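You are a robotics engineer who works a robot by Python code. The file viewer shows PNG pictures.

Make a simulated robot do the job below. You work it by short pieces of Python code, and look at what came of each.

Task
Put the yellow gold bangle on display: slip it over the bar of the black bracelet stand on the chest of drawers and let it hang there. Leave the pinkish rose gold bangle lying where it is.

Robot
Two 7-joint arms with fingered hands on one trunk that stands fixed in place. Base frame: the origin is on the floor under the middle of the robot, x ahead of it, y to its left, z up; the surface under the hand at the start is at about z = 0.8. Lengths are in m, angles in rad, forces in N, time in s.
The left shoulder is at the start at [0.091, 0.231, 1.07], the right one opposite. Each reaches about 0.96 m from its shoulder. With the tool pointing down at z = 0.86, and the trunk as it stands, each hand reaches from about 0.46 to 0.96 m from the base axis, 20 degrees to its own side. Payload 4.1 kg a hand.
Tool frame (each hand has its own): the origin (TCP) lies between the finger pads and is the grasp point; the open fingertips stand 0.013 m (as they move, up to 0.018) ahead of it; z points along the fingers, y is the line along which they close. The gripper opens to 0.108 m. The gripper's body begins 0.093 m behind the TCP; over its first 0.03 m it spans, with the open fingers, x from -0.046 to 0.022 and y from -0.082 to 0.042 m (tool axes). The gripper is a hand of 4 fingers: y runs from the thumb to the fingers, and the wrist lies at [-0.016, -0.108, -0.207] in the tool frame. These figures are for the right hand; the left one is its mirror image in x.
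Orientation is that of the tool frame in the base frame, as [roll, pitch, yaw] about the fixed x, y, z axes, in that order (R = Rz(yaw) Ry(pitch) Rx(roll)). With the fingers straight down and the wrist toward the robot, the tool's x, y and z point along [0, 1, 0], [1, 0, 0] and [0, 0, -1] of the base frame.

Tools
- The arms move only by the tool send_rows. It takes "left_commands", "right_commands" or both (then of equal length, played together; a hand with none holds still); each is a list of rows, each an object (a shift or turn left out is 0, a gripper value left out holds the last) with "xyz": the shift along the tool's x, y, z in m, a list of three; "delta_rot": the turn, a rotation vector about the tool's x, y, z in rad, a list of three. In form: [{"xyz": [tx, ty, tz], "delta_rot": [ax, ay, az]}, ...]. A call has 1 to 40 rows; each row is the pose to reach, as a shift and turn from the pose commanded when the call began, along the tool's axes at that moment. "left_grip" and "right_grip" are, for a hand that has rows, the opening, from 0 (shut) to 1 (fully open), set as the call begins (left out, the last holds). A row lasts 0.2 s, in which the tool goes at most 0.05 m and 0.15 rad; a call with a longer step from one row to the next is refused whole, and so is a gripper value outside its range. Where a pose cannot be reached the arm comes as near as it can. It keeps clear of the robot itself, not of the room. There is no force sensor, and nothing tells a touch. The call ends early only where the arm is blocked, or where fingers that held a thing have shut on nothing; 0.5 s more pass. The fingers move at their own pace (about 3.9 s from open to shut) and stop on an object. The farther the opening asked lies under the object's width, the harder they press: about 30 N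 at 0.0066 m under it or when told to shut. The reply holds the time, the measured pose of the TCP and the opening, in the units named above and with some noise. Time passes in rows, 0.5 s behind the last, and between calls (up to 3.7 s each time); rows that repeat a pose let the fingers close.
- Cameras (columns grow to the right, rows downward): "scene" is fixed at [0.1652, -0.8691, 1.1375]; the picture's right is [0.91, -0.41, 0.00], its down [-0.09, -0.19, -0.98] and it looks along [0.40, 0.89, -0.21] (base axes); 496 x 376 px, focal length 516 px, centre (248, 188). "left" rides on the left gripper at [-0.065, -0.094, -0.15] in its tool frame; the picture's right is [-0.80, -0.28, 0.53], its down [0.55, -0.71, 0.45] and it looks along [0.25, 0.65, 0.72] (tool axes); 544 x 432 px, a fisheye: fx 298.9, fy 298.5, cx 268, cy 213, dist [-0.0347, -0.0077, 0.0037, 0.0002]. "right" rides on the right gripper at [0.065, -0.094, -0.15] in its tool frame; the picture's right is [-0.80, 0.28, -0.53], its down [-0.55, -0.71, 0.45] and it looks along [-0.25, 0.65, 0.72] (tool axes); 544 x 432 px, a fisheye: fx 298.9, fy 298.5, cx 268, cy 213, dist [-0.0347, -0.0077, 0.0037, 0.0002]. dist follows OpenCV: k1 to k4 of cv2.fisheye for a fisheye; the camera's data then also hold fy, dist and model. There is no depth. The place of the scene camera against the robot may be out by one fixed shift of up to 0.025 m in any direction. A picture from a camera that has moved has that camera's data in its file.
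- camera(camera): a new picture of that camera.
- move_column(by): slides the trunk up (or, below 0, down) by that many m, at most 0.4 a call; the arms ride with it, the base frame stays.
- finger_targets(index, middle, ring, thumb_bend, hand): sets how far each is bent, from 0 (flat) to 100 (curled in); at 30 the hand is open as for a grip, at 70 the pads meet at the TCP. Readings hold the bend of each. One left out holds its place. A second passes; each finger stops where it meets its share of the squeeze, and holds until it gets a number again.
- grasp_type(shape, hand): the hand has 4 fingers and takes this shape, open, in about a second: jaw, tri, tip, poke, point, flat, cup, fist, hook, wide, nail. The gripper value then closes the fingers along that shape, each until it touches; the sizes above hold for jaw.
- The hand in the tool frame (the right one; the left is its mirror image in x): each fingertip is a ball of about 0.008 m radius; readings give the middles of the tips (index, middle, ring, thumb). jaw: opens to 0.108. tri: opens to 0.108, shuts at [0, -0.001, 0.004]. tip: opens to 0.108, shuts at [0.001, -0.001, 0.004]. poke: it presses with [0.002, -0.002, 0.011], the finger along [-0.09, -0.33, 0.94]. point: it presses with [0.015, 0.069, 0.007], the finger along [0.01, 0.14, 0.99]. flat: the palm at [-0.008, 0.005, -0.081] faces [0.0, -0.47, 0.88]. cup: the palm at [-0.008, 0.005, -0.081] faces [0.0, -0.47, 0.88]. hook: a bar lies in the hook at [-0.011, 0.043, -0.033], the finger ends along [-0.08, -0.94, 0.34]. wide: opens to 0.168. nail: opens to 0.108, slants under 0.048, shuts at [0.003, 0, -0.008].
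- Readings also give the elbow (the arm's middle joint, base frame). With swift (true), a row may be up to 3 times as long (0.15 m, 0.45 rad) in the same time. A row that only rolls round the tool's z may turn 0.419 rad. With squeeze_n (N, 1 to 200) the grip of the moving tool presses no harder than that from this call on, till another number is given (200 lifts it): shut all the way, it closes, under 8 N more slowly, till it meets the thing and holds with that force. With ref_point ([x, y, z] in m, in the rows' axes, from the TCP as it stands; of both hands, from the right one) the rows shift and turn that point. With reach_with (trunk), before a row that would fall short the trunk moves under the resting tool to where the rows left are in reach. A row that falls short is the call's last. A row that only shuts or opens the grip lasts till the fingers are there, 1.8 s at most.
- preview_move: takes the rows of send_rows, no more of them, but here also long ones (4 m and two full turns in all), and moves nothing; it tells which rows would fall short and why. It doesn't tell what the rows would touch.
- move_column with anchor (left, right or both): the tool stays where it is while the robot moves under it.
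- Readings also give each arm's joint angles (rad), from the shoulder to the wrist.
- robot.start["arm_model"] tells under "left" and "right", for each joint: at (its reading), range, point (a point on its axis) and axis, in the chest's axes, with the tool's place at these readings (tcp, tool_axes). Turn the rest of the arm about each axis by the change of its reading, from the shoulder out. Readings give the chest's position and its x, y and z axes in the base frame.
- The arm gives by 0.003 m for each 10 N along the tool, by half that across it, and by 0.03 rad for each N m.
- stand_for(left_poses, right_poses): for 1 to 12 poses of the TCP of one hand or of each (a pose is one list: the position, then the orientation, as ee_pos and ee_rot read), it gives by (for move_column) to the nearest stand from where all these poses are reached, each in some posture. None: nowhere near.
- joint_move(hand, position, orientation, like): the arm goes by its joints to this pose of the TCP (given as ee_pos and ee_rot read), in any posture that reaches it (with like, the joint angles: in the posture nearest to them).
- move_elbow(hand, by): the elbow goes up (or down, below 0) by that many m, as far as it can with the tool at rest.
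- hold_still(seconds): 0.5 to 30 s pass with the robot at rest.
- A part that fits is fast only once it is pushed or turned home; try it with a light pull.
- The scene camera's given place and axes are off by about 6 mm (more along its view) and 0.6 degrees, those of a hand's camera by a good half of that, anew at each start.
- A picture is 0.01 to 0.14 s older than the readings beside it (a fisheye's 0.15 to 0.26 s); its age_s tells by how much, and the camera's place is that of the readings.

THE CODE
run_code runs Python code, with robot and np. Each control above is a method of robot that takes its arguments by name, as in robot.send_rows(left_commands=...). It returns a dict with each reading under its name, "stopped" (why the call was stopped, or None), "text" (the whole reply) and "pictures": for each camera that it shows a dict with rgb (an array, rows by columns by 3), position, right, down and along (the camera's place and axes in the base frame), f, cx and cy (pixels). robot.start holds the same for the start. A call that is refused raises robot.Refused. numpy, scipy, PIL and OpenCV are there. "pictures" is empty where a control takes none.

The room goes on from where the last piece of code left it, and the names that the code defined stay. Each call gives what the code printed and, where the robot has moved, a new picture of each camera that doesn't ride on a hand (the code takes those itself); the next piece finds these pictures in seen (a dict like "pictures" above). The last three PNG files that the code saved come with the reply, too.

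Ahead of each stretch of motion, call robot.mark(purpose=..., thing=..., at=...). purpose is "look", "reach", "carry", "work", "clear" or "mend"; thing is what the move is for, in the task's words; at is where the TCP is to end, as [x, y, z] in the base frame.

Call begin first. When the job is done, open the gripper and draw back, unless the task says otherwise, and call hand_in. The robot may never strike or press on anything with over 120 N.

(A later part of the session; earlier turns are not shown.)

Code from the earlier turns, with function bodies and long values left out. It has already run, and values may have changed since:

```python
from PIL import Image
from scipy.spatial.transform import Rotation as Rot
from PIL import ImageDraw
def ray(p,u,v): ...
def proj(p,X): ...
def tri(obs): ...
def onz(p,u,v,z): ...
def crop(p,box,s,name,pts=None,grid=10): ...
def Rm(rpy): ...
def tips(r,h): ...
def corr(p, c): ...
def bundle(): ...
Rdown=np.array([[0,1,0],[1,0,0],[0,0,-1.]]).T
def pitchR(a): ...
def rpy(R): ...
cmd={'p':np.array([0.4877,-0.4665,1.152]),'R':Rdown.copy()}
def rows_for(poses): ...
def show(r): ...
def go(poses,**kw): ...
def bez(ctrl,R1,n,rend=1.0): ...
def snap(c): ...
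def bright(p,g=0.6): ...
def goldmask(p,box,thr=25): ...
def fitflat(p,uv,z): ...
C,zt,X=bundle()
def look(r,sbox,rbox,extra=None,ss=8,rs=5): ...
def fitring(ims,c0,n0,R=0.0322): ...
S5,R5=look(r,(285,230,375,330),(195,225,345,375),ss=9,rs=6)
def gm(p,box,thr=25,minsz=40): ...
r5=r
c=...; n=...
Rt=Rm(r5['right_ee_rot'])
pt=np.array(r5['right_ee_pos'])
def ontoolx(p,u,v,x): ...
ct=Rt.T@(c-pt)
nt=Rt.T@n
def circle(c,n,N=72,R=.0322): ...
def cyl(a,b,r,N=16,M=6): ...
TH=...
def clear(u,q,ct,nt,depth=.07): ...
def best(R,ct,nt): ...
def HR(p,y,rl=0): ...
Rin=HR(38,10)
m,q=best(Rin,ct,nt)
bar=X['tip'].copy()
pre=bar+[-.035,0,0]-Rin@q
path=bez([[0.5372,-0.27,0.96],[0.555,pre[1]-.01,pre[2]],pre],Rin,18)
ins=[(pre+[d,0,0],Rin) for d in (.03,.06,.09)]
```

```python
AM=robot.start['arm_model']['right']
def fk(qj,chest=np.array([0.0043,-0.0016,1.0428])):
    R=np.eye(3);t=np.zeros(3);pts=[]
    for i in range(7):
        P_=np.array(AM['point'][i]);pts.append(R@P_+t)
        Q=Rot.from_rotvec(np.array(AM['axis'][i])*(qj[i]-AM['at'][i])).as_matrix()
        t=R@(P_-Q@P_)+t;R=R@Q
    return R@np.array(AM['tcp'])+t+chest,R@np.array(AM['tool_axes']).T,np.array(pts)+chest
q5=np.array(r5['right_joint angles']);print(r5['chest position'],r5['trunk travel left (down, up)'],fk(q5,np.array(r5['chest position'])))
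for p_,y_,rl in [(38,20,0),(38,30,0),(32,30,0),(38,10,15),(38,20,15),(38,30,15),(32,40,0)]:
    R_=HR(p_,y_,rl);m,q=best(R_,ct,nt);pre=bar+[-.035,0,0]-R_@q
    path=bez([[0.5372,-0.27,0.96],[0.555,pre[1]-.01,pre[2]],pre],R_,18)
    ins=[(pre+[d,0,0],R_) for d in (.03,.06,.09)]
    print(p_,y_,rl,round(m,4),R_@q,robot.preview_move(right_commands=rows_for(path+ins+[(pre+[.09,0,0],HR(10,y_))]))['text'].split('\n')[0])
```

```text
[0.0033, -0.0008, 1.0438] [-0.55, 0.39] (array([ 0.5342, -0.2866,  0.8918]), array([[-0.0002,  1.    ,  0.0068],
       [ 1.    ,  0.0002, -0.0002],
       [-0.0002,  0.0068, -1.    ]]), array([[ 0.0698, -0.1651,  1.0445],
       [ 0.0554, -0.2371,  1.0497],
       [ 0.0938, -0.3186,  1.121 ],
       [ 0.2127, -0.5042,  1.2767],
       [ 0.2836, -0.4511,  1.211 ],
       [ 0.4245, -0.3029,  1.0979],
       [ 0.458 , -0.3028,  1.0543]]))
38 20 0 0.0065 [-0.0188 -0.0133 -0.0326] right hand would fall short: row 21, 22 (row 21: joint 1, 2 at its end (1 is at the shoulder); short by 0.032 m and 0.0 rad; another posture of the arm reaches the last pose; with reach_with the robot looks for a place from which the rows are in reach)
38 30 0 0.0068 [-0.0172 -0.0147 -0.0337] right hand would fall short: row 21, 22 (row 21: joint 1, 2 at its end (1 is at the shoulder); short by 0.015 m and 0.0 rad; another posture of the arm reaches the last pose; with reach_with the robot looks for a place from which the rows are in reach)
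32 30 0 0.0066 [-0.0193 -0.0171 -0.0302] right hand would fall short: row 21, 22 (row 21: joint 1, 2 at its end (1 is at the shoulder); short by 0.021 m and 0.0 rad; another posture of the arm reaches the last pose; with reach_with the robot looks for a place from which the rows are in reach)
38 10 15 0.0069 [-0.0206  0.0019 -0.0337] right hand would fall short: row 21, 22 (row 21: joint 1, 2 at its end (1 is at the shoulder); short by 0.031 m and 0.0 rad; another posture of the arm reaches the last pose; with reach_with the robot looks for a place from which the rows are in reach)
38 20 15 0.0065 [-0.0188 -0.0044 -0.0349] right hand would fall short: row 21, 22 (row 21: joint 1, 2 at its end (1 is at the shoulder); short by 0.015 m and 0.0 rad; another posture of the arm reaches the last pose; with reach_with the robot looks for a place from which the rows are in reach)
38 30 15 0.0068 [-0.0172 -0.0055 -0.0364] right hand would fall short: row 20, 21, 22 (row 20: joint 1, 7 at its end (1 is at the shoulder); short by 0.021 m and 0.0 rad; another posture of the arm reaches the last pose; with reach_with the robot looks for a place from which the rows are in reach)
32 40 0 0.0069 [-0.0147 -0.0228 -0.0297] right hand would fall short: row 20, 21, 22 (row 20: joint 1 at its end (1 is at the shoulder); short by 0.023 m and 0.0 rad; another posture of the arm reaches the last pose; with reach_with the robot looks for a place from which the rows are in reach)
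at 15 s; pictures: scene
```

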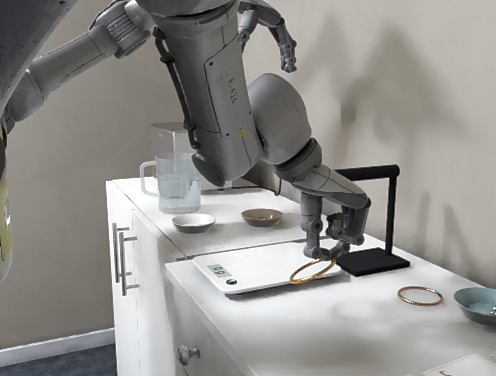

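```python
lo,hi=np.array(AM['range']).T
off=np.array([0.0035,-0.0012,-0.0058])
def err(qj,p,R,dz):
    a,B,_=fk(qj);return np.r_[p-(a+off+[0,0,dz]),0.3*Rot.from_matrix(R@B.T).as_rotvec()]
def jac(qj,p,R,dz):
    e=err(qj,p,R,dz);return np.array([(e-err(qj+1e-5*np.eye(7)[i],p,R,dz))/1e-5 for i in range(7)]).T,e
def ik(qj,p,R,dz,it=8):
    qj=qj.copy()
    for _ in range(it):
        J,e=jac(qj,p,R,dz);qj+=J.T@np.linalg.solve(J@J.T+1e-5*np.eye(6),e)
        if np.linalg.norm(e)<1e-4:break
    return qj
def null(qj,p,R,dz,N=24,step=.15):
    out=[]
    for sg in(-1,1):
        q_=qj.copy();prev=None;o=[]
        for k in range(N):
            v=np.linalg.svd(jac(q_,p,R,dz)[0])[2][-1]
            if prev is None: v*=sg*np.sign(v[1])
            elif v@prev<0:v=-v
            prev=v;q_=ik(q_+step*v,p,R,dz);o.append(q_)
        out=o[::-1]+[qj] if sg<0 else out+o
    return out
print('now')
for q_ in null(ik(q5,cmd['p'],Rdown,0),cmd['p'],Rdown,0)[::3]: print(q_.round(2),fk(q_)[2][3].round(2),round(np.minimum(q_-lo,hi-q_).min(),2))
R_=HR(38,15);pe=np.array([.705,-.13,1.003])
for dz in (0,.12,.25):
    q_=q5.copy()
    pp=bez([[0.5372,-0.27,0.96],[0.555,-.14,1.0],pe],R_,20)
    for i,(p,R) in enumerate(pp): q_=ik(q_,p,R,dz*(i+1)/20)
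    print('end dz',dz)
    for a in null(q_,pe,R_,dz)[::3]: print(a.round(2),(fk(a)[2][3]+[0,0,dz]).round(2),round(np.minimum(a-lo,hi-a).min(),2))
```

```text
now
[-2.63  2.84  2.85  2.38  0.76 -1.8   0.91] [ 0.24 -0.51  0.89] -1.48
[-2.54  2.59  2.65  2.39  0.85 -1.58  1.09] [ 0.23 -0.55  0.97] -1.39
[-2.36  2.4   2.38  2.38  0.9  -1.38  1.22] [ 0.22 -0.57  1.05] -1.21
[-2.1   2.3   2.08  2.38  0.92 -1.24  1.31] [ 0.22 -0.58  1.1 ] -0.95
[-1.82  2.25  1.76  2.37  0.94 -1.13  1.38] [ 0.22 -0.57  1.14] -0.67
[-1.53  2.24  1.44  2.37  0.96 -1.03  1.44] [ 0.21 -0.56  1.17] -0.37
[-1.23  2.25  1.12  2.37  0.96 -0.94  1.51] [ 0.21 -0.55  1.2 ] -0.08
[-0.96  2.31  0.8   2.38  0.94 -0.82  1.59] [ 0.21 -0.53  1.24] 0.13
[-0.72  2.41  0.5   2.38  0.89 -0.67  1.72] [ 0.21 -0.5   1.28] 0.13
[-0.57  2.55  0.25  2.37  0.74 -0.5   1.92] [ 0.22 -0.46  1.32] 0.01
[-0.5   2.68  0.09  2.34  0.51 -0.35  2.19] [ 0.22 -0.42  1.34] -0.12
[-0.48  2.77 -0.01  2.29  0.23 -0.25  2.5 ] [ 0.23 -0.39  1.36] -0.21
[-0.47  2.83 -0.06  2.24 -0.06 -0.17  2.81] [ 0.23 -0.37  1.36] -0.27
[-0.47  2.87 -0.07  2.18 -0.36 -0.12  3.14] [ 0.23 -0.36  1.37] -0.31
[-0.47  2.9  -0.06  2.12 -0.66 -0.07  3.47] [ 0.24 -0.35  1.37] -0.47
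[-0.47  2.91 -0.02  2.07 -0.95 -0.02  3.8 ] [ 0.24 -0.34  1.37] -0.79
[-0.48  2.9   0.05  2.04 -1.25  0.04  4.11] [ 0.24 -0.34  1.37] -1.11
end dz 0
[-2.41  3.57  3.    2.03  0.14 -1.38  0.25] [ 0.33 -0.26  0.82] -1.26
[-2.39  3.31  2.8   2.04  0.21 -1.29  0.54] [ 0.34 -0.34  0.84] -1.24
[-2.32  3.07  2.59  2.04  0.25 -1.19  0.82] [ 0.34 -0.41  0.9 ] -1.17
[-2.19  2.86  2.35  2.04  0.26 -1.08  1.09] [ 0.34 -0.46  0.97] -1.04
[-2.    2.72  2.08  2.03  0.25 -0.98  1.34] [ 0.33 -0.49  1.03] -0.85
[-1.78  2.63  1.79  2.02  0.22 -0.9   1.57] [ 0.33 -0.49  1.09] -0.63
[-1.54  2.59  1.49  2.    0.17 -0.83  1.79] [ 0.33 -0.49  1.15] -0.39
[-1.3   2.6   1.2   1.99  0.11 -0.76  2.01] [ 0.32 -0.47  1.2 ] -0.15
[-1.08  2.65  0.92  1.98  0.02 -0.71  2.26] [ 0.31 -0.44  1.24] -0.08
[-0.89  2.74  0.67  1.96 -0.09 -0.66  2.54] [ 0.31 -0.41  1.29] -0.17
[-0.74  2.86  0.45  1.94 -0.23 -0.63  2.85] [ 0.3  -0.36  1.32] -0.3
[-0.64  3.02  0.26  1.91 -0.38 -0.63  3.18] [ 0.29 -0.3   1.35] -0.45
[-0.56  3.2   0.1   1.89 -0.51 -0.67  3.52] [ 0.28 -0.23  1.36] -0.63
[-0.53  3.41 -0.07  1.88 -0.61 -0.74  3.85] [ 0.28 -0.16  1.35] -0.85
[-0.53  3.65 -0.26  1.87 -0.66 -0.86  4.16] [ 0.28 -0.08  1.32] -1.16
[-0.59  3.89 -0.47  1.86 -0.66 -0.99  4.45] [ 0.28 -0.01  1.27] -1.44
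[-0.71  4.09 -0.73  1.87 -0.61 -1.11  4.69] [0.28 0.03 1.2 ] -1.69
end dz 0.12
[-2.67  3.61  2.93  1.99  0.06 -1.09  0.21] [ 0.26 -0.26  0.87] -1.52
[-2.64  3.37  2.74  1.99  0.05 -1.03  0.52] [ 0.27 -0.34  0.9 ] -1.49
[-2.56  3.14  2.53  1.98  0.02 -0.97  0.84] [ 0.28 -0.41  0.95] -1.41
[-2.43  2.95  2.3   1.96 -0.02 -0.92  1.14] [ 0.3  -0.45  1.01] -1.28
[-2.25  2.81  2.05  1.94 -0.07 -0.88  1.43] [ 0.32 -0.48  1.07] -1.1
[-2.04  2.72  1.78  1.93 -0.12 -0.86  1.69] [ 0.33 -0.49  1.13] -0.89
[-1.81  2.68  1.49  1.91 -0.16 -0.84  1.94] [ 0.34 -0.48  1.19] -0.66
[-1.57  2.69  1.2   1.91 -0.2  -0.84  2.18] [ 0.35 -0.47  1.25] -0.42
[-1.34  2.75  0.91  1.9  -0.25 -0.84  2.43] [ 0.36 -0.43  1.3 ] -0.19
[-1.14  2.85  0.65  1.9  -0.3  -0.85  2.71] [ 0.36 -0.39  1.34] -0.29
[-0.98  3.01  0.4   1.9  -0.35 -0.88  3.  ] [ 0.36 -0.33  1.38] -0.45
[-0.86  3.22  0.18  1.9  -0.38 -0.92  3.31] [ 0.36 -0.25  1.41] -0.65
[-0.8   3.45 -0.02  1.9  -0.4  -0.98  3.63] [ 0.35 -0.16  1.4 ] -0.88
[-0.78  3.7  -0.22  1.9  -0.4  -1.05  3.94] [ 0.34 -0.08  1.37] -1.13
[-0.83  3.94 -0.43  1.9  -0.37 -1.12  4.23] [ 0.33 -0.01  1.32] -1.37
[-0.94  4.15 -0.69  1.9  -0.33 -1.17  4.51] [0.31 0.03 1.26] -1.59
[-1.12  4.31 -0.98  1.9  -0.28 -1.21  4.74] [0.3  0.06 1.19] -1.74
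end dz 0.25
[-2.87  3.6   2.84  1.82 -0.02 -0.73  0.24] [ 0.2  -0.27  0.98] -1.72
[-2.83  3.41  2.67  1.79 -0.13 -0.69  0.59] [ 0.21 -0.33  0.99] -1.68
[-2.75  3.23  2.49  1.76 -0.25 -0.67  0.93] [ 0.23 -0.39  1.03] -1.6
[-2.63  3.07  2.28  1.74 -0.35 -0.68  1.26] [ 0.26 -0.43  1.07] -1.48
[-2.47  2.94  2.05  1.72 -0.42 -0.71  1.57] [ 0.29 -0.46  1.12] -1.32
[-2.27  2.86  1.78  1.7  -0.47 -0.76  1.85] [ 0.32 -0.47  1.18] -1.12
[-2.05  2.82  1.49  1.7  -0.48 -0.81  2.11] [ 0.34 -0.46  1.24] -0.9
[-1.82  2.83  1.19  1.7  -0.48 -0.87  2.35] [ 0.37 -0.45  1.29] -0.67
[-1.6   2.9   0.9   1.71 -0.46 -0.94  2.58] [ 0.39 -0.41  1.34] -0.45
[-1.41  3.02  0.62  1.72 -0.42 -1.01  2.84] [ 0.41 -0.36  1.38] -0.45
[-1.26  3.2   0.36  1.74 -0.37 -1.07  3.11] [ 0.41 -0.29  1.42] -0.63
[-1.15  3.41  0.12  1.76 -0.31 -1.14  3.39] [ 0.41 -0.21  1.43] -0.85
[-1.11  3.65 -0.1   1.77 -0.23 -1.18  3.68] [ 0.4  -0.12  1.42] -1.09
[-1.12  3.89 -0.33  1.79 -0.15 -1.2   3.97] [ 0.38 -0.05  1.38] -1.33
[-1.2   4.11 -0.59  1.8  -0.07 -1.21  4.25] [0.35 0.01 1.33] -1.55
[-1.35  4.28 -0.88  1.81 -0.01 -1.19  4.49] [0.32 0.04 1.27] -1.72
[-1.56  4.39 -1.19  1.81  0.05 -1.17  4.69] [0.3  0.05 1.22] -1.83
at 15 s; pictures: none, as the robot has not moved
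```

```python
def margin(p,R,dz):
    q_=q5.copy();pp=bez([p],R,6)
    for i,(a,B) in enumerate(pp): q_=ik(q_,a,B,dz*(i+1)/6)
    c_=null(q_,p,R,dz,N=7,step=.17);m=[np.minimum(a-lo,hi-a).min() for a in c_];i=int(np.argmax(m));return round(m[i],2),c_[i].round(2)
for p_,y_ in [(38,10),(38,20),(32,30),(25,40)]:
    m,q=best(HR(p_,y_),ct,nt)
    for rl in (0,20,40,60):
        R_=HR(p_,y_,rl);pe=bar+[.06,0,0]-R_@q
        print(p_,y_,rl,round(m,4),R_@ct,margin(pe,R_,0),[margin(pe,R_,d)[0] for d in(-.1,-.2)])
```

```text
38 10 0 0.0069 [-0.0165 -0.0042 -0.0264] (np.float64(-0.09), array([-1.24,  2.64,  1.13,  2.  ,  0.17, -0.86,  2.06])) [np.float64(-0.03), np.float64(-0.02)]
38 10 20 0.0069 [-0.0165  0.0051 -0.0262] (np.float64(-0.04), array([-1.2 ,  2.59,  0.97,  1.95, -0.14, -0.73,  2.66])) [np.float64(0.03), np.float64(0.06)]
38 10 40 0.0069 [-0.0165  0.0137 -0.0229] (np.float64(-0.2), array([-1.35,  2.54,  1.06,  1.89, -0.43, -0.72,  3.12])) [np.float64(0.02), np.float64(0.11)]
38 10 60 0.0069 [-0.0165  0.0208 -0.0168] (np.float64(-0.49), array([-1.61,  2.53,  1.26,  1.82, -0.65, -0.76,  3.49])) [np.float64(-0.31), np.float64(-0.13)]
38 20 0 0.0065 [-0.0155 -0.007  -0.0264] (np.float64(-0.04), array([-1.19,  2.61,  1.03,  1.92, -0.04, -0.59,  2.2 ])) [np.float64(0.01), np.float64(0.02)]
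38 20 20 0.0065 [-0.0155  0.0024 -0.0272] (np.float64(-0.03), array([-1.15,  2.59,  0.88,  1.83, -0.55, -0.57,  3.01])) [np.float64(0.06), np.float64(0.09)]
38 20 40 0.0065 [-0.0155  0.0116 -0.0247] (np.float64(-0.34), array([-1.49,  2.52,  1.19,  1.77, -0.79, -0.62,  3.31])) [np.float64(-0.2), np.float64(0.02)]
38 20 60 0.0065 [-0.0155  0.0194 -0.0193] (np.float64(-0.66), array([-1.72,  2.54,  1.37,  1.72, -0.97, -0.75,  3.66])) [np.float64(-0.51), np.float64(-0.32)]
32 30 0 0.0066 [-0.0164 -0.0109 -0.0245] (np.float64(-0.04), array([-1.16,  2.61,  1.01,  1.8 , -0.1 , -0.26,  2.22])) [np.float64(0.01), np.float64(-0.01)]
32 30 20 0.0066 [-0.0164 -0.0019 -0.0267] (np.float64(-0.28), array([-1.43,  2.53,  1.3 ,  1.63, -1.07, -0.17,  3.28])) [np.float64(-0.12), np.float64(0.08)]
32 30 40 0.0066 [-0.0164  0.0074 -0.0258] (np.float64(-1.13), array([-2.28,  2.66,  2.31,  1.62, -1.19, -0.  ,  3.12])) [np.float64(-0.72), np.float64(-0.38)]
32 30 60 0.0066 [-0.0164  0.0157 -0.0217] (np.float64(-1.44), array([-2.6 ,  3.66,  3.55,  1.58, -1.84,  0.87,  2.96])) [np.float64(-1.2), np.float64(-0.75)]
25 40 0 0.0065 [-0.0164 -0.0154 -0.0219] (np.float64(-0.05), array([-1.18,  2.62,  1.08,  1.8 ,  0.65, -0.1 ,  1.4 ])) [np.float64(-0.11), np.float64(-0.06)]
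25 40 20 0.0065 [-0.0164 -0.007  -0.0259] (np.float64(-0.59), array([-1.74,  2.54,  1.65,  1.72,  0.21,  0.01,  1.73])) [np.float64(-0.09), np.float64(0.01)]
25 40 40 0.0065 [-0.0164  0.0023 -0.0267] (np.float64(-1.09), array([-2.25,  2.66,  2.21,  1.75,  0.39,  0.04,  1.47])) [np.float64(-0.79), np.float64(-0.19)]
25 40 60 0.0065 [-0.0164  0.0113 -0.0243] (np.float64(-1.39), array([-2.54,  2.92,  2.57,  1.64,  0.04,  0.21,  1.76])) [np.float64(-1.2), np.float64(-0.96)]
at 15 s; pictures: none, as the robot has not moved
```

```python
for dz in (-.12,-.17,-.22):
    print('dz',dz,'now',margin(cmd['p'],Rdown,dz))
    for p_,y_,rl in [(38,15,28),(38,20,25),(40,12,35)]:
        m,q=best(HR(p_,y_),ct,nt);R_=HR(p_,y_,rl)
        print(p_,y_,rl,round(m,4),R_@ct,R_@nt,[margin(bar+[d,0,0]-R_@q,R_,dz) for d in(-.035,.06)])
    for p_,y_,rl in [(15,15,28),(15,15,15),(22,15,28),(15,15,45),(15,30,20)]:
        print('  rel',p_,y_,rl,margin(bar+[.075,0,.018],HR(p_,y_,rl),dz))
```

```text
dz -0.12 now (np.float64(0.21), array([-0.91,  2.21,  1.18,  2.31,  1.42, -1.07,  1.26]))
38 15 28 0.0067 [-0.016   0.0074 -0.0259] [-0.8697 -0.185   0.4576] [(np.float64(0.22), array([-0.86,  2.35,  0.91,  2.23, -0.01, -0.66,  2.64])), (np.float64(0.07), array([-1.02,  2.5 ,  1.  ,  1.88, -0.11, -0.49,  2.75]))]
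38 20 25 0.0065 [-0.0155  0.0048 -0.0269] [-0.8709 -0.2297  0.4345] [(np.float64(0.23), array([-0.92,  2.33,  0.96,  2.19, -0.1 , -0.57,  2.61])), (np.float64(0.07), array([-1.04,  2.49,  1.01,  1.82, -0.28, -0.39,  2.83]))]
40 12 35 0.0067 [-0.0154  0.0117 -0.0247] [-0.8821 -0.1883  0.4318] [(np.float64(0.21), array([-0.9 ,  2.33,  0.9 ,  2.25, -0.07, -0.75,  2.79])), (np.float64(0.08), array([-1.05,  2.48,  0.99,  1.91, -0.16, -0.58,  2.9 ]))]
  rel 15 15 28 (np.float64(0.04), array([-1.05,  2.52,  1.23,  1.85,  1.26, -0.36,  1.47]))
  rel 15 15 15 (np.float64(-0.0), array([-1.09,  2.57,  1.38,  1.82,  1.36, -0.63,  1.22]))
  rel 22 15 28 (np.float64(0.07), array([-1.06,  2.5 ,  1.14,  1.88,  0.67, -0.32,  2.  ]))
  rel 15 15 45 (np.float64(-0.05), array([-1.2 ,  2.47,  1.18,  1.73,  0.16, -0.01,  2.64]))
  rel 15 30 20 (np.float64(-0.06), array([-0.83,  2.62,  0.75,  1.65,  0.39,  0.22,  2.18]))
dz -0.17 now (np.float64(0.28), array([-0.8 ,  2.22,  1.22,  2.23,  1.57, -1.14,  1.17]))
38 15 28 0.0067 [-0.016   0.0074 -0.0259] [-0.8697 -0.185   0.4576] [(np.float64(0.25), array([-0.9 ,  2.31,  1.1 ,  2.21,  0.26, -0.64,  2.39])), (np.float64(0.1), array([-1.04,  2.47,  1.15,  1.88,  0.18, -0.47,  2.44]))]
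38 20 25 0.0065 [-0.0155  0.0048 -0.0269] [-0.8709 -0.2297  0.4345] [(np.float64(0.26), array([-0.86,  2.31,  1.04,  2.17,  0.15, -0.52,  2.42])), (np.float64(0.1), array([-1.04,  2.47,  1.14,  1.83,  0.04, -0.36,  2.5 ]))]
40 12 35 0.0067 [-0.0154  0.0117 -0.0247] [-0.8821 -0.1883  0.4318] [(np.float64(0.26), array([-0.85,  2.3 ,  1.  ,  2.23,  0.14, -0.7 ,  2.63])), (np.float64(0.1), array([-1.  ,  2.46,  1.06,  1.9 ,  0.04, -0.53,  2.72]))]
  rel 15 15 28 (np.float64(0.05), array([-1.1 ,  2.52,  1.46,  1.78,  1.48, -0.53,  1.23]))
  rel 15 15 15 (np.float64(-0.02), array([-1.09,  2.58,  1.53,  1.73,  1.49, -0.76,  1.08]))
  rel 22 15 28 (np.float64(0.07), array([-1.01,  2.5 ,  1.24,  1.86,  1.03, -0.39,  1.68]))
  rel 15 15 45 (np.float64(0.09), array([-1.05,  2.47,  1.21,  1.82,  1.13, -0.15,  1.77]))
  rel 15 30 20 (np.float64(0.02), array([-1.06,  2.55,  1.43,  1.68,  1.9 , -0.48,  0.59]))
dz -0.22 now (np.float64(0.32), array([-0.73,  2.25,  1.26,  2.14,  1.7 , -1.22,  1.08]))
38 15 28 0.0067 [-0.016   0.0074 -0.0259] [-0.8697 -0.185   0.4576] [(np.float64(0.26), array([-0.85,  2.31,  1.19,  2.17,  0.5 , -0.63,  2.2 ])), (np.float64(0.1), array([-1.05,  2.46,  1.3 ,  1.86,  0.48, -0.5 ,  2.15]))]
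38 20 25 0.0065 [-0.0155  0.0048 -0.0269] [-0.8709 -0.2297  0.4345] [(np.float64(0.26), array([-0.89,  2.3 ,  1.21,  2.14,  0.46, -0.53,  2.14])), (np.float64(0.1), array([-1.03,  2.46,  1.25,  1.82,  0.39, -0.37,  2.17]))]
40 12 35 0.0067 [-0.0154  0.0117 -0.0247] [-0.8821 -0.1883  0.4318] [(np.float64(0.27), array([-0.8 ,  2.3 ,  1.08,  2.2 ,  0.36, -0.67,  2.46])), (np.float64(0.12), array([-1.03,  2.45,  1.23,  1.88,  0.32, -0.53,  2.43]))]
  rel 15 15 28 (np.float64(0.02), array([-1.08,  2.54,  1.56,  1.68,  1.63, -0.65,  1.09]))
  rel 15 15 15 (np.float64(-0.05), array([-1.  ,  2.61,  1.52,  1.62,  1.65, -0.82,  0.96]))
  rel 22 15 28 (np.float64(0.06), array([-1.07,  2.5 ,  1.48,  1.79,  1.3 , -0.54,  1.4 ]))
  rel 15 15 45 (np.float64(0.01), array([-0.77,  2.55,  0.81,  1.65,  0.46,  0.16,  2.6 ]))
  rel 15 30 20 (np.float64(-0.0), array([-1.15,  2.57,  1.69,  1.57,  1.88, -0.69,  0.56]))
at 15 s; pictures: none, as the robot has not moved
```

```python
robot.mark(purpose='carry',thing='yellow gold bangle',at=[float(a) for a in cmd['p']])
r=robot.move_column(by=-0.16,anchor='right');print(r['text'])
Rin=HR(38,15,28);m,q=best(Rin,ct,nt);pre=bar+[-.035,0,0]-Rin@q;print(m,q,pre)
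path=bez([[0.5372,-0.27,0.96],[0.555,pre[1]-.01,pre[2]],pre],Rin,18)
ins=[(pre+[d,0,0],Rin) for d in (.03,.06,.08,.10)]
print(robot.preview_move(right_commands=rows_for(path+ins+[(bar+[.08,0,.018],HR(20,15,28))]))['text'])
print(robot.preview_move(right_commands=[{'xyz':[0,0,0]}])['text'])
def ringw(r): return np.array(r['right_ee_pos'])+circle(ct,nt,36)@Rm(r['right_ee_rot']).T
S6,R6=look(r,(285,230,375,330),(195,225,345,375),ringw(r),ss=7,rs=5)
```

```text
time: 17.8
left_ee_pos: [0.613, 0.0811, 0.9953]
left_ee_rot: [-3.139, -0.002, 1.569]
left_finger_gap: 0.1077
left_shape: jaw
left_bend: [30.0, 30.0, 30.0, 30.0]
left_fingertips: [[-0.0084, 0.0606, 0.0044], [0.0102, 0.0619, 0.0033], [0.0277, 0.0615, -0.0003], [0.0069, -0.0605, 0.0015]]
left_joint angles: [1.88, 0.92, -1.025, 1.499, -1.724, 1.698, -2.173]
left_elbow: [0.4005, 0.3902, 1.0799]
right_ee_pos: [0.5373, -0.2875, 0.8863]
right_ee_rot: [-3.14, -0.002, 1.571]
right_finger_gap: 0.0002
right_shape: nail
right_bend: [73.0, 100.0, 100.0, 27.0]
right_fingertips: [[0.0032, 0.0082, -0.0067], [-0.0094, -0.0027, -0.0617], [-0.0262, -0.0052, -0.0694], [0.003, -0.0064, -0.008]]
right_joint angles: [-0.26, 2.405, 0.529, 2.269, 1.67, -0.81, 1.173]
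right_elbow: [0.1432, -0.4881, 1.1653]
trunk travel left (down, up): [-0.39, 0.55]
chest position: [0.0011, 0.0004, 0.8822]
chest axes: [[1.0, 0.0, -0.0035], [0.0, 1.0, 0.0007], [0.0035, -0.0007, 1.0]]
0.006724415423799231 [-0.0051 -0.0375  0.0122] [ 0.6153 -0.1458  1.004 ]
every row is in reach
right fingertips at the last pose, as now bent (base frame): [[0.715, -0.141, 0.999], [0.69, -0.18, 1.032], [0.69, -0.199, 1.028], [0.702, -0.142, 0.994]]
every row is in reach
right fingertips at the last pose, as now bent (base frame): [[0.545, -0.285, 0.892], [0.534, -0.297, 0.947], [0.532, -0.315, 0.954], [0.531, -0.285, 0.893]]
at 18 s; pictures: scene, a.png, b.png
```

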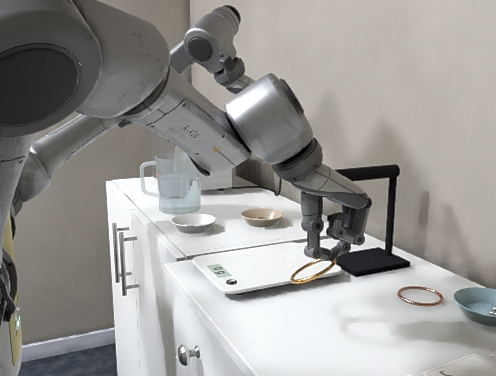

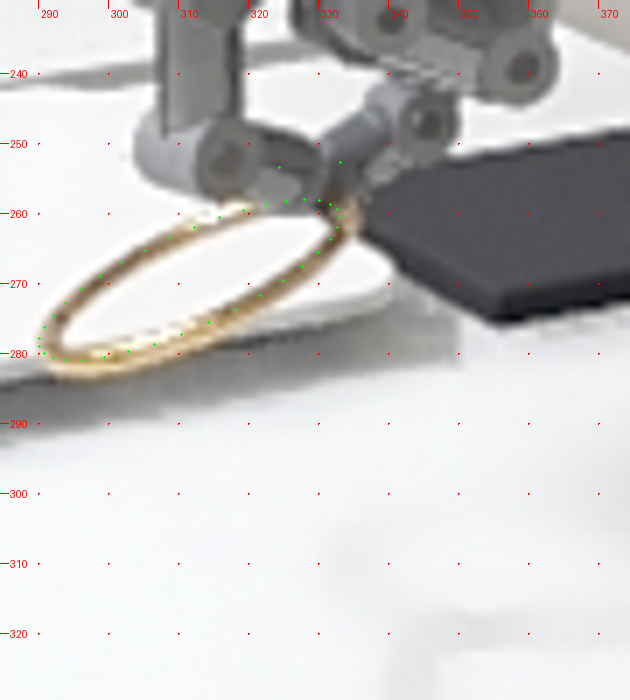

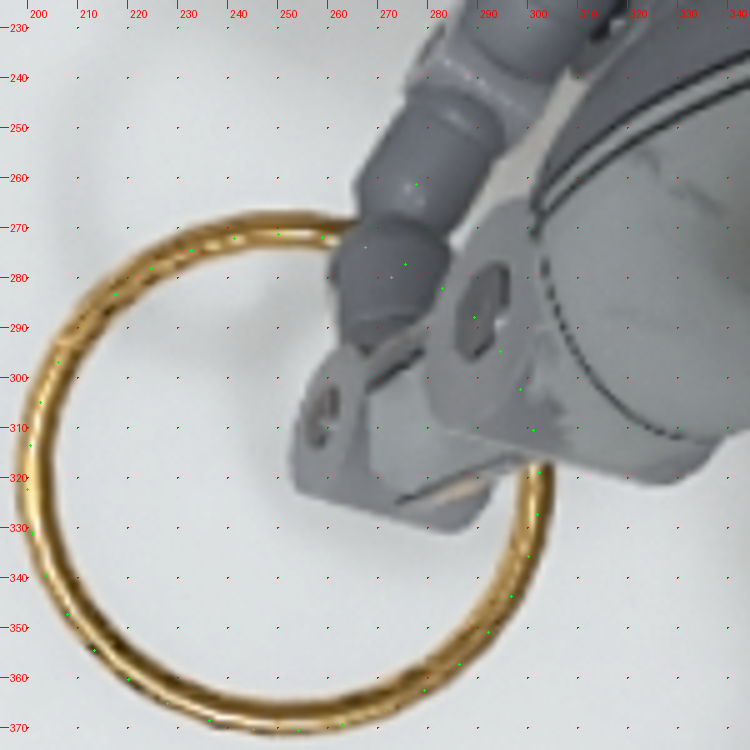

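```python
robot.mark(purpose='carry',thing='yellow gold bangle',at=[float(a) for a in pre])
r=go(path)
r7=r
barpts=np.r_[[bar],circle(bar,np.array([1,0,0.]),12,.0112)]
S7,R7=look(r,(270,110,410,220),(170,190,345,375),np.r_[ringw(r),barpts],ss=7,rs=5)
L7,_=snap('left');L7=corr(L7,C['left']);crop(L7,(300,50,544,320),4,'c.png',proj(L7,np.r_[ringw(r),barpts]),grid=20)
```

```text
{'stopped': None, 'time': 21.8, 'right_ee_pos': [0.6165, -0.1464, 1.0045], 'right_ee_rot': [2.344, -0.474, 1.862], 'right_finger_gap': 0.0002, 'right_shape': 'nail', 'right_bend': [73.0, 100.0, 100.0, 28.0], 'right_fingertips': [[0.0032, 0.0082, -0.0067], [-0.0094, -0.0027, -0.0617], [-0.0262, -0.0052, -0.0694], [0.003, -0.0064, -0.008]], 'right_joint angles': [-0.801, 2.33, 0.949, 2.211, 0.157, -0.623, 2.513], 'right_elbow': [0.2059, -0.5195, 1.1026]}
at 22 s; pictures: scene, a.png, b.png, c.png
```

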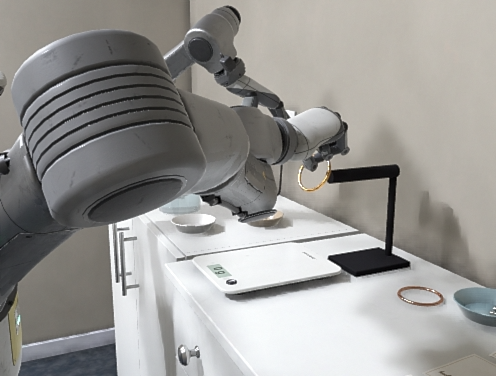

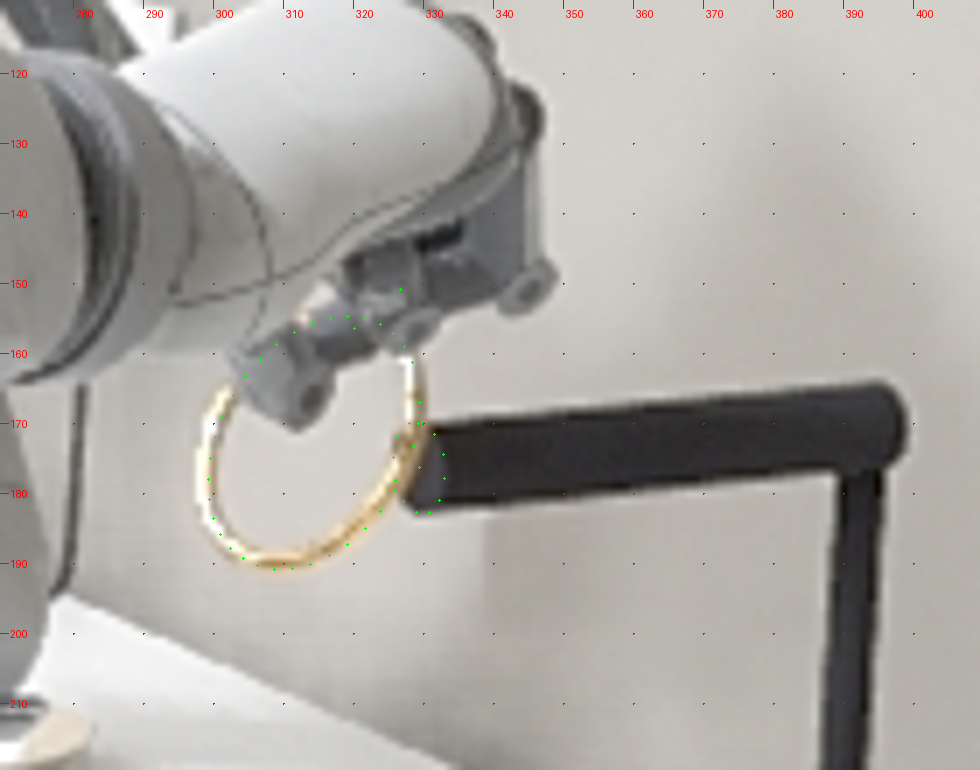

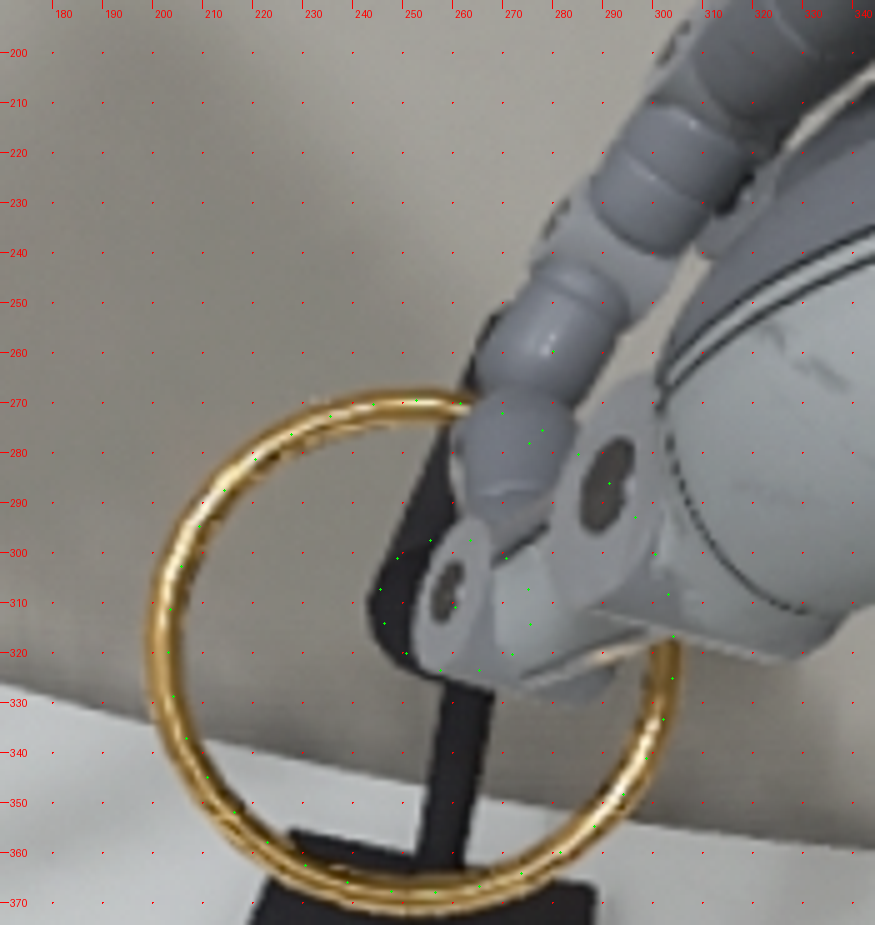

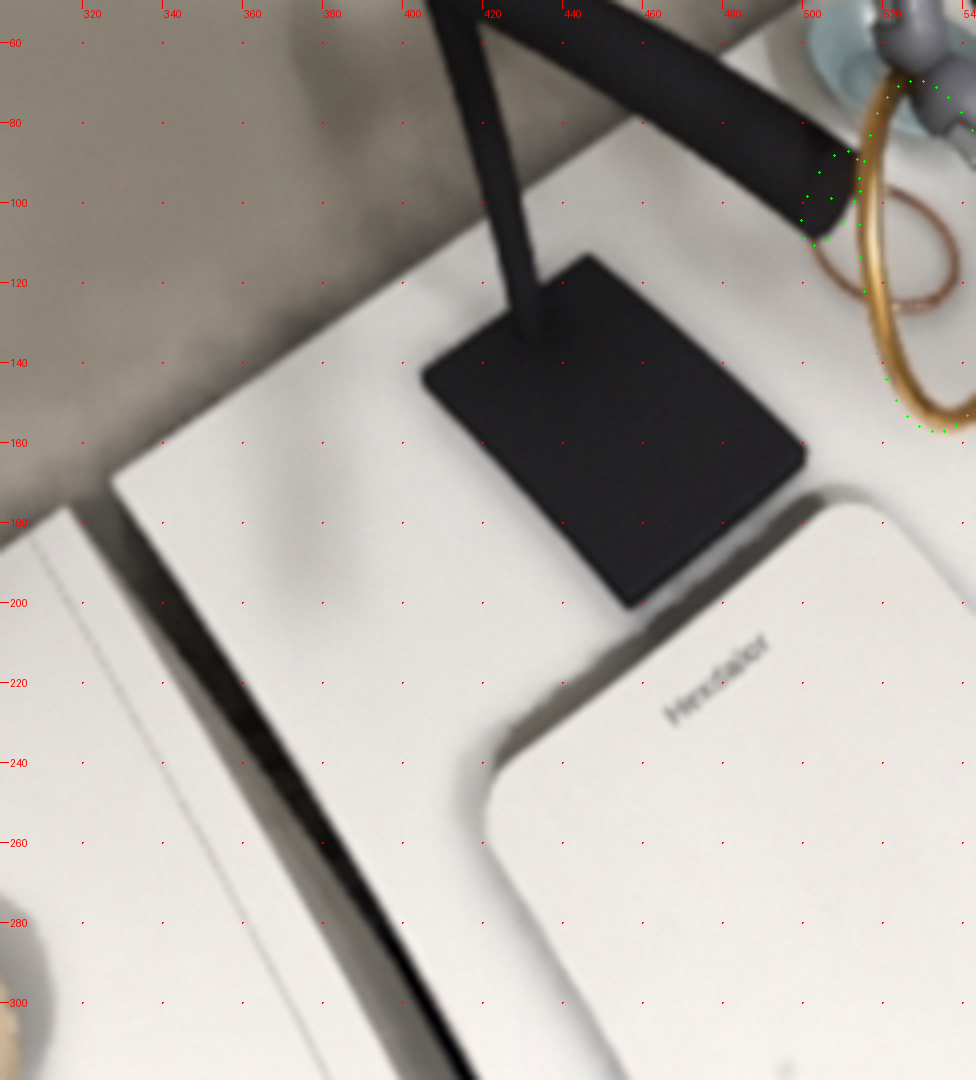

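```python
R7t=Rm(r7['right_ee_rot']);p7=np.array(r7['right_ee_pos'])
THw=p7+TH@R7t.T
crop(bright(S7),(230,110,360,230),8,'a.png',proj(S7,THw[:192]))
print(R7['position'])
im=Image.new('RGB',(700,700),'white');d=ImageDraw.Draw(im)
def pp_(P,col,rad):
    for a in P:
        u=350-(a[1]-bar[1])*6000;v=400-(a[2]-bar[2])*6000;d.ellipse([u-rad*6000,v-rad*6000,u+rad*6000,v+rad*6000],fill=col)
pp_(ringw(r7),'orange',.0026);pp_(THw[THw[:,0]>.525],'gray',.0004);pp_([bar],'black',.0112);im.save('b.png')
```

```text
[ 0.4344 -0.1523  1.0707]
at 22 s; pictures: a.png, b.png
```

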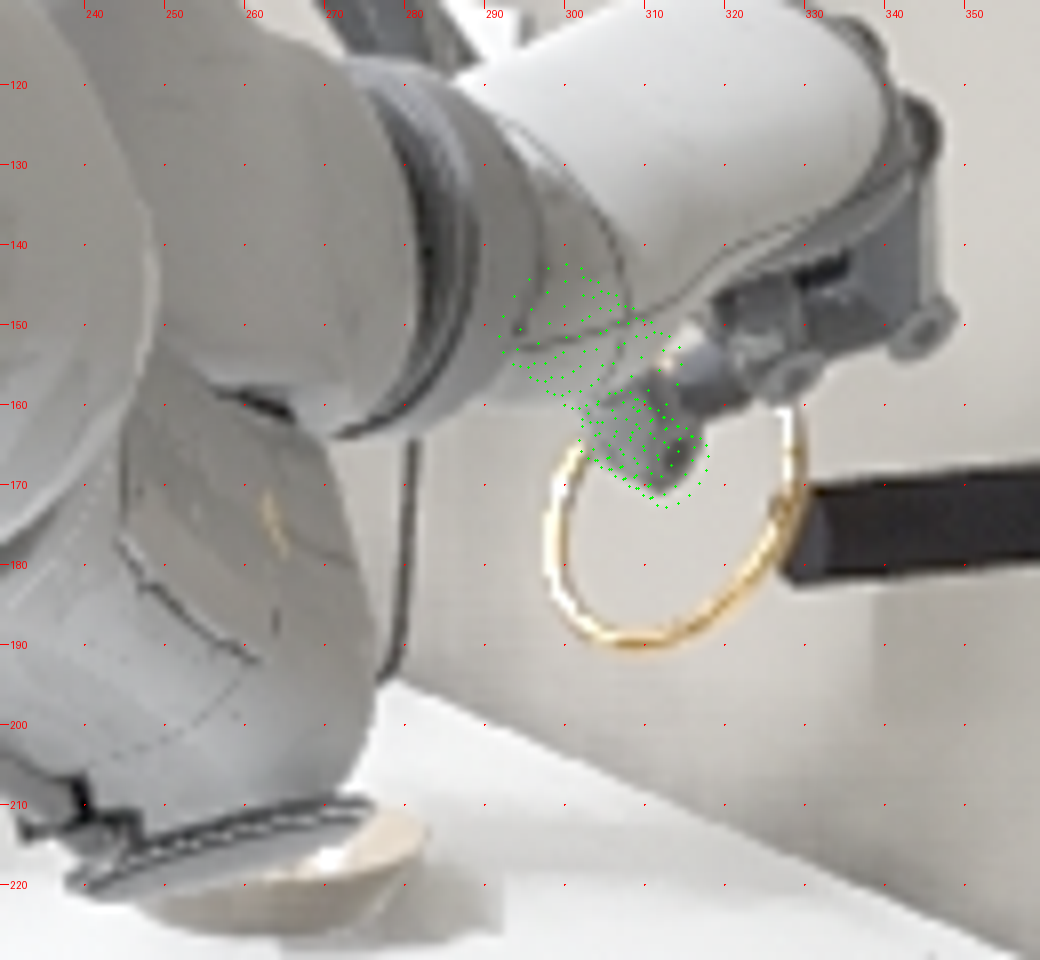

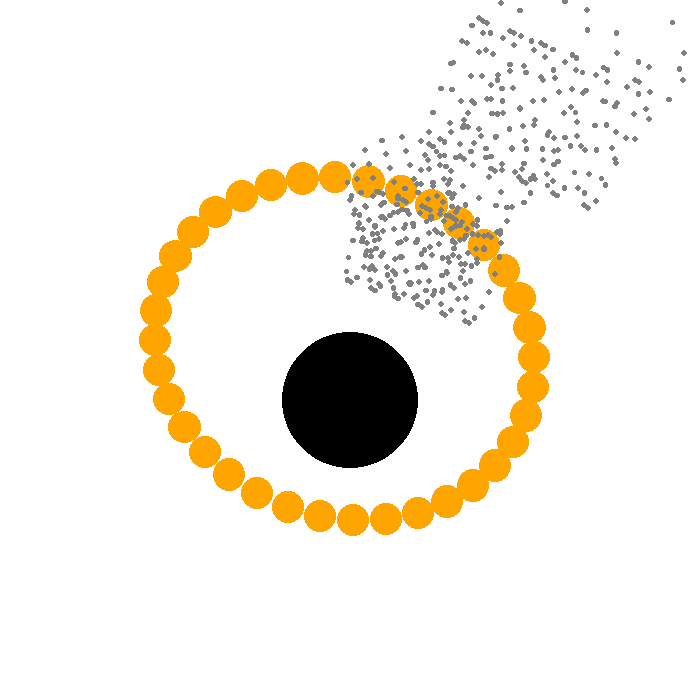

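```python
a0=pre+[0,.0012,-.0015]
end=a0+[.097,.0003,0]
path=bez([a0+[.02,0,0],a0+[.06,0,0],end],Rin,14)
print(robot.preview_move(right_commands=rows_for(path))['text'])
robot.mark(purpose='carry',thing='yellow gold bangle',at=[float(a) for a in end])
r=go(path);r8=r
S8,R8=look(r,(300,110,420,220),(170,220,345,420),np.r_[ringw(r),barpts],ss=8,rs=5)
L8,_=snap('left');L8=corr(L8,C['left']);crop(L8,(370,0,544,210),5,'c.png',proj(L8,np.r_[ringw(r),barpts]),grid=20)
```

```text
every row is in reach
right fingertips at the last pose, as now bent (base frame): [[0.714, -0.147, 1.014], [0.676, -0.184, 1.035], [0.675, -0.202, 1.03], [0.702, -0.146, 1.005]]
{'stopped': None, 'time': 24.8, 'right_ee_pos': [0.7122, -0.1455, 1.0036], 'right_ee_rot': [2.344, -0.474, 1.862], 'right_finger_gap': 0.0002, 'right_shape': 'nail', 'right_bend': [73.0, 100.0, 100.0, 28.0], 'right_fingertips': [[0.0032, 0.0082, -0.0067], [-0.0094, -0.0027, -0.0617], [-0.0262, -0.0052, -0.0694], [0.003, -0.0064, -0.008]], 'right_joint angles': [-0.974, 2.491, 1.031, 1.866, 0.058, -0.454, 2.609], 'right_elbow': [0.2648, -0.4794, 1.0977]}
at 25 s; pictures: scene, a.png, b.png, c.png
```

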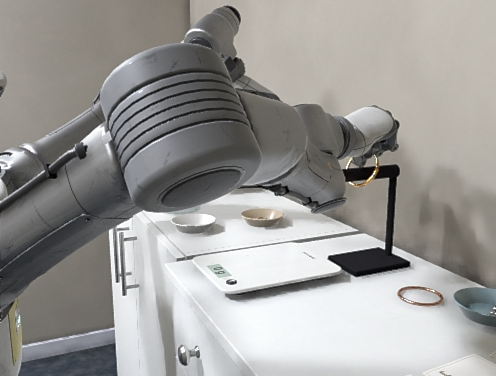

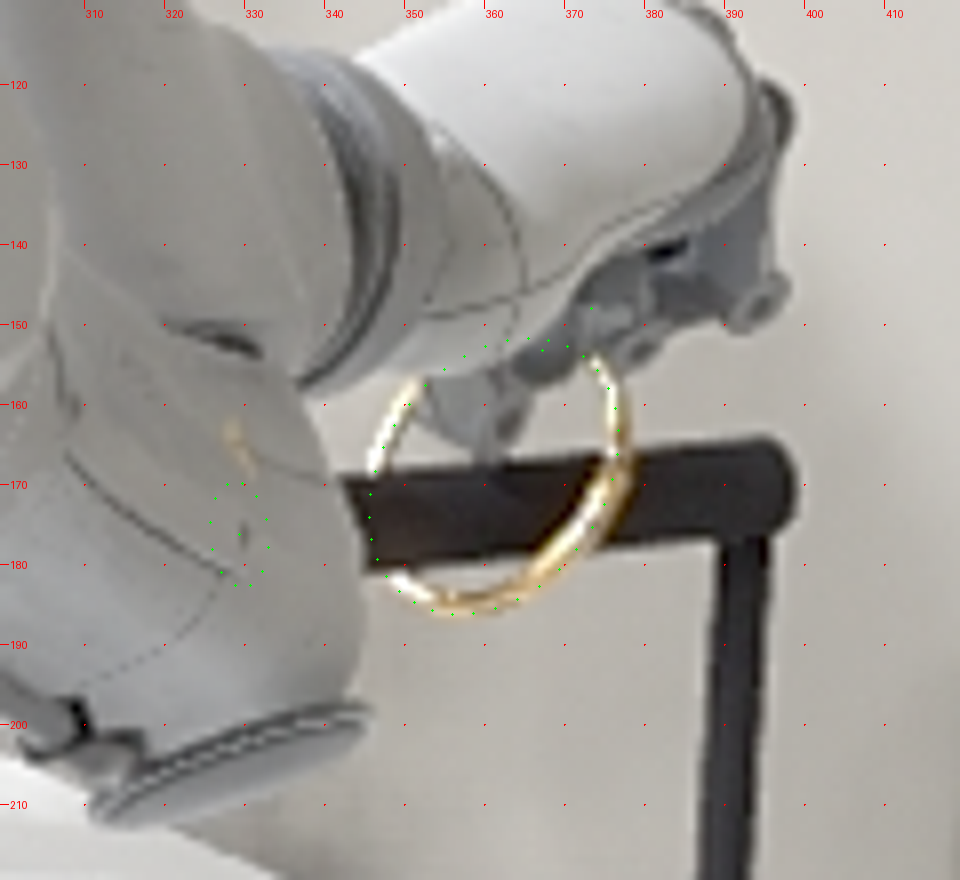

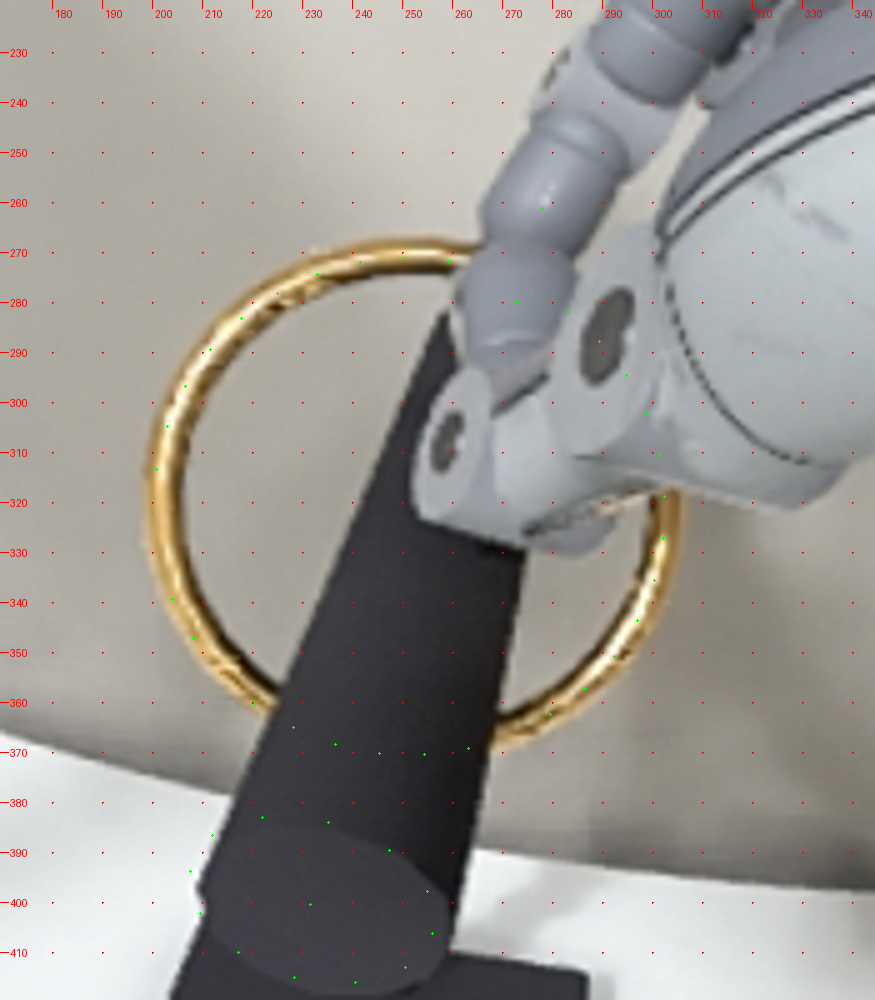

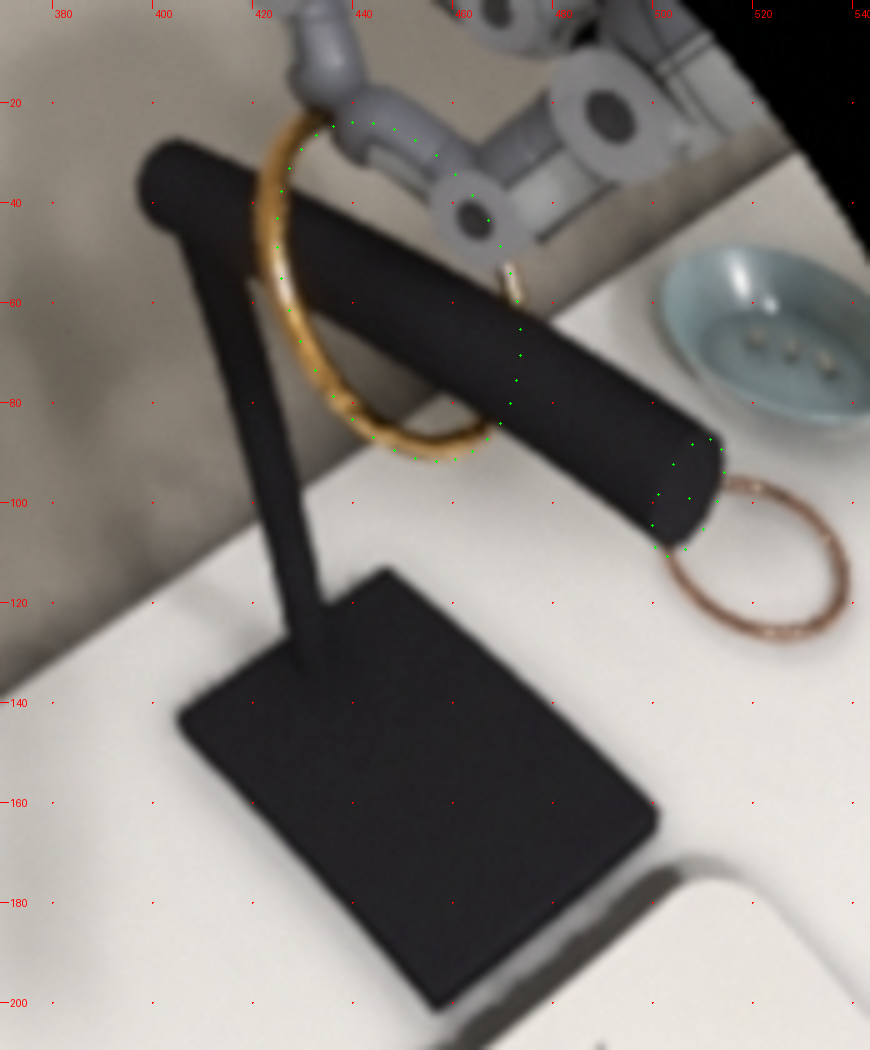

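```python
bar2=bar+[0,-.0003,0]
THo=np.r_[TH[:480],[[.008,-.004,.002],[-.005,-.004,.002],[.008,.004,.002],[-.003,.004,.002]]]
def dbar(P): 
    P=P[P[:,0]>bar2[0]-.01];return (np.hypot(P[:,1]-bar2[1],P[:,2]-bar2[2])-.0112).min()
for p_ in (26,22,18):
  R_=HR(p_,15,28)
  for z in (.996,.993,.990,.988):
    p=np.array([.712,bar2[1]-(R_@ct)[1],z])
    print(p_,p,'ring',round(dbar(p+circle(ct,nt)@R_.T)-.0026,4),'thumb',round(dbar(p+THo@R_.T),4),round(dbar(p+(THo+[0,-.011,-.001])@R_.T),4),'cz',round((p+R_@ct)[2],4))
  print(robot.preview_move(right_commands=rows_for(bez([p],R_,8)))['text'].split('\n')[0])
```

```text
26 [ 0.712  -0.1444  0.996 ] ring 0.0077 thumb 0.0055 0.0013 cz 0.9731
26 [ 0.712  -0.1444  0.993 ] ring 0.0104 thumb 0.0027 -0.0016 cz 0.9701
26 [ 0.712  -0.1444  0.99  ] ring 0.0076 thumb -0.0 -0.0045 cz 0.9671
26 [ 0.712  -0.1444  0.988 ] ring 0.0057 thumb -0.0019 -0.0064 cz 0.9651
every row is in reach
22 [ 0.712  -0.1434  0.996 ] ring 0.005 thumb 0.0075 0.004 cz 0.9743
22 [ 0.712  -0.1434  0.993 ] ring 0.0079 thumb 0.0047 0.0012 cz 0.9713
22 [ 0.712  -0.1434  0.99  ] ring 0.0073 thumb 0.0019 -0.0017 cz 0.9683
22 [ 0.712  -0.1434  0.988 ] ring 0.0054 thumb 0.0001 -0.0036 cz 0.9663
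every row is in reach
18 [ 0.712  -0.1422  0.996 ] ring 0.0022 thumb 0.0096 0.0068 cz 0.9756
18 [ 0.712  -0.1422  0.993 ] ring 0.0051 thumb 0.0067 0.004 cz 0.9726
18 [ 0.712  -0.1422  0.99  ] ring 0.007 thumb 0.0039 0.0011 cz 0.9696
18 [ 0.712  -0.1422  0.988 ] ring 0.0051 thumb 0.0021 -0.0009 cz 0.9676
every row is in reach
at 25 s; pictures: scene
```

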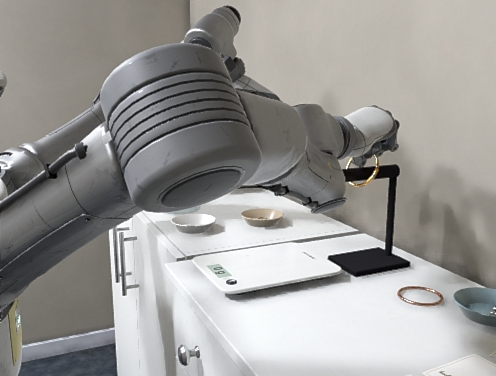

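```python
Rrel=HR(22,15,28);prel=np.array([.712,-.143,.9935])
robot.mark(purpose='carry',thing='yellow gold bangle',at=[float(a) for a in prel])
r=go(bez([prel],Rrel,8))
if not r['stopped'] and np.linalg.norm(np.array(r['right_ee_pos'])-prel)<.004:
    robot.mark(purpose='clear',thing='yellow gold bangle',at=[float(a) for a in prel+[0,0,.002]])
    r=go([(prel+[0,0,d],Rrel) for d in (0,0,.001,.002)],right_grip=0.16)
S9,R9=look(r,(300,110,420,220),(170,220,345,420),barpts,ss=8,rs=5)
L9,_=snap('left');L9=corr(L9,C['left']);crop(L9,(370,0,544,210),5,'c.png',proj(L9,barpts),grid=20)
```

```text
{'stopped': None, 'time': 26.9, 'right_ee_pos': [0.7121, -0.1432, 0.9936], 'right_ee_rot': [2.619, -0.471, 1.868], 'right_finger_gap': 0.0002, 'right_shape': 'nail', 'right_bend': [73.0, 100.0, 100.0, 28.0], 'right_fingertips': [[0.0032, 0.0082, -0.0067], [-0.0094, -0.0027, -0.0617], [-0.0262, -0.0052, -0.0694], [0.0032, -0.0058, -0.0089]], 'right_joint angles': [-0.806, 2.553, 0.887, 1.815, 0.759, -0.178, 2.047], 'right_elbow': [0.2546, -0.4594, 1.131]}
{'stopped': None, 'time': 29.0, 'right_ee_pos': [0.7126, -0.1435, 0.9961], 'right_ee_rot': [2.619, -0.471, 1.868], 'right_finger_gap': 0.0154, 'right_shape': 'nail', 'right_bend': [71.0, 93.0, 95.0, 28.0], 'right_fingertips': [[0.0023, 0.0161, -0.007], [-0.0091, -0.0039, -0.0517], [-0.0275, -0.0079, -0.0602], [0.0007, -0.0167, -0.0073]], 'right_joint angles': [-0.796, 2.557, 0.881, 1.815, 0.784, -0.178, 2.028], 'right_elbow': [0.2552, -0.4545, 1.1354]}
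at 30 s; pictures: scene, a.png, b.png, c.png
```

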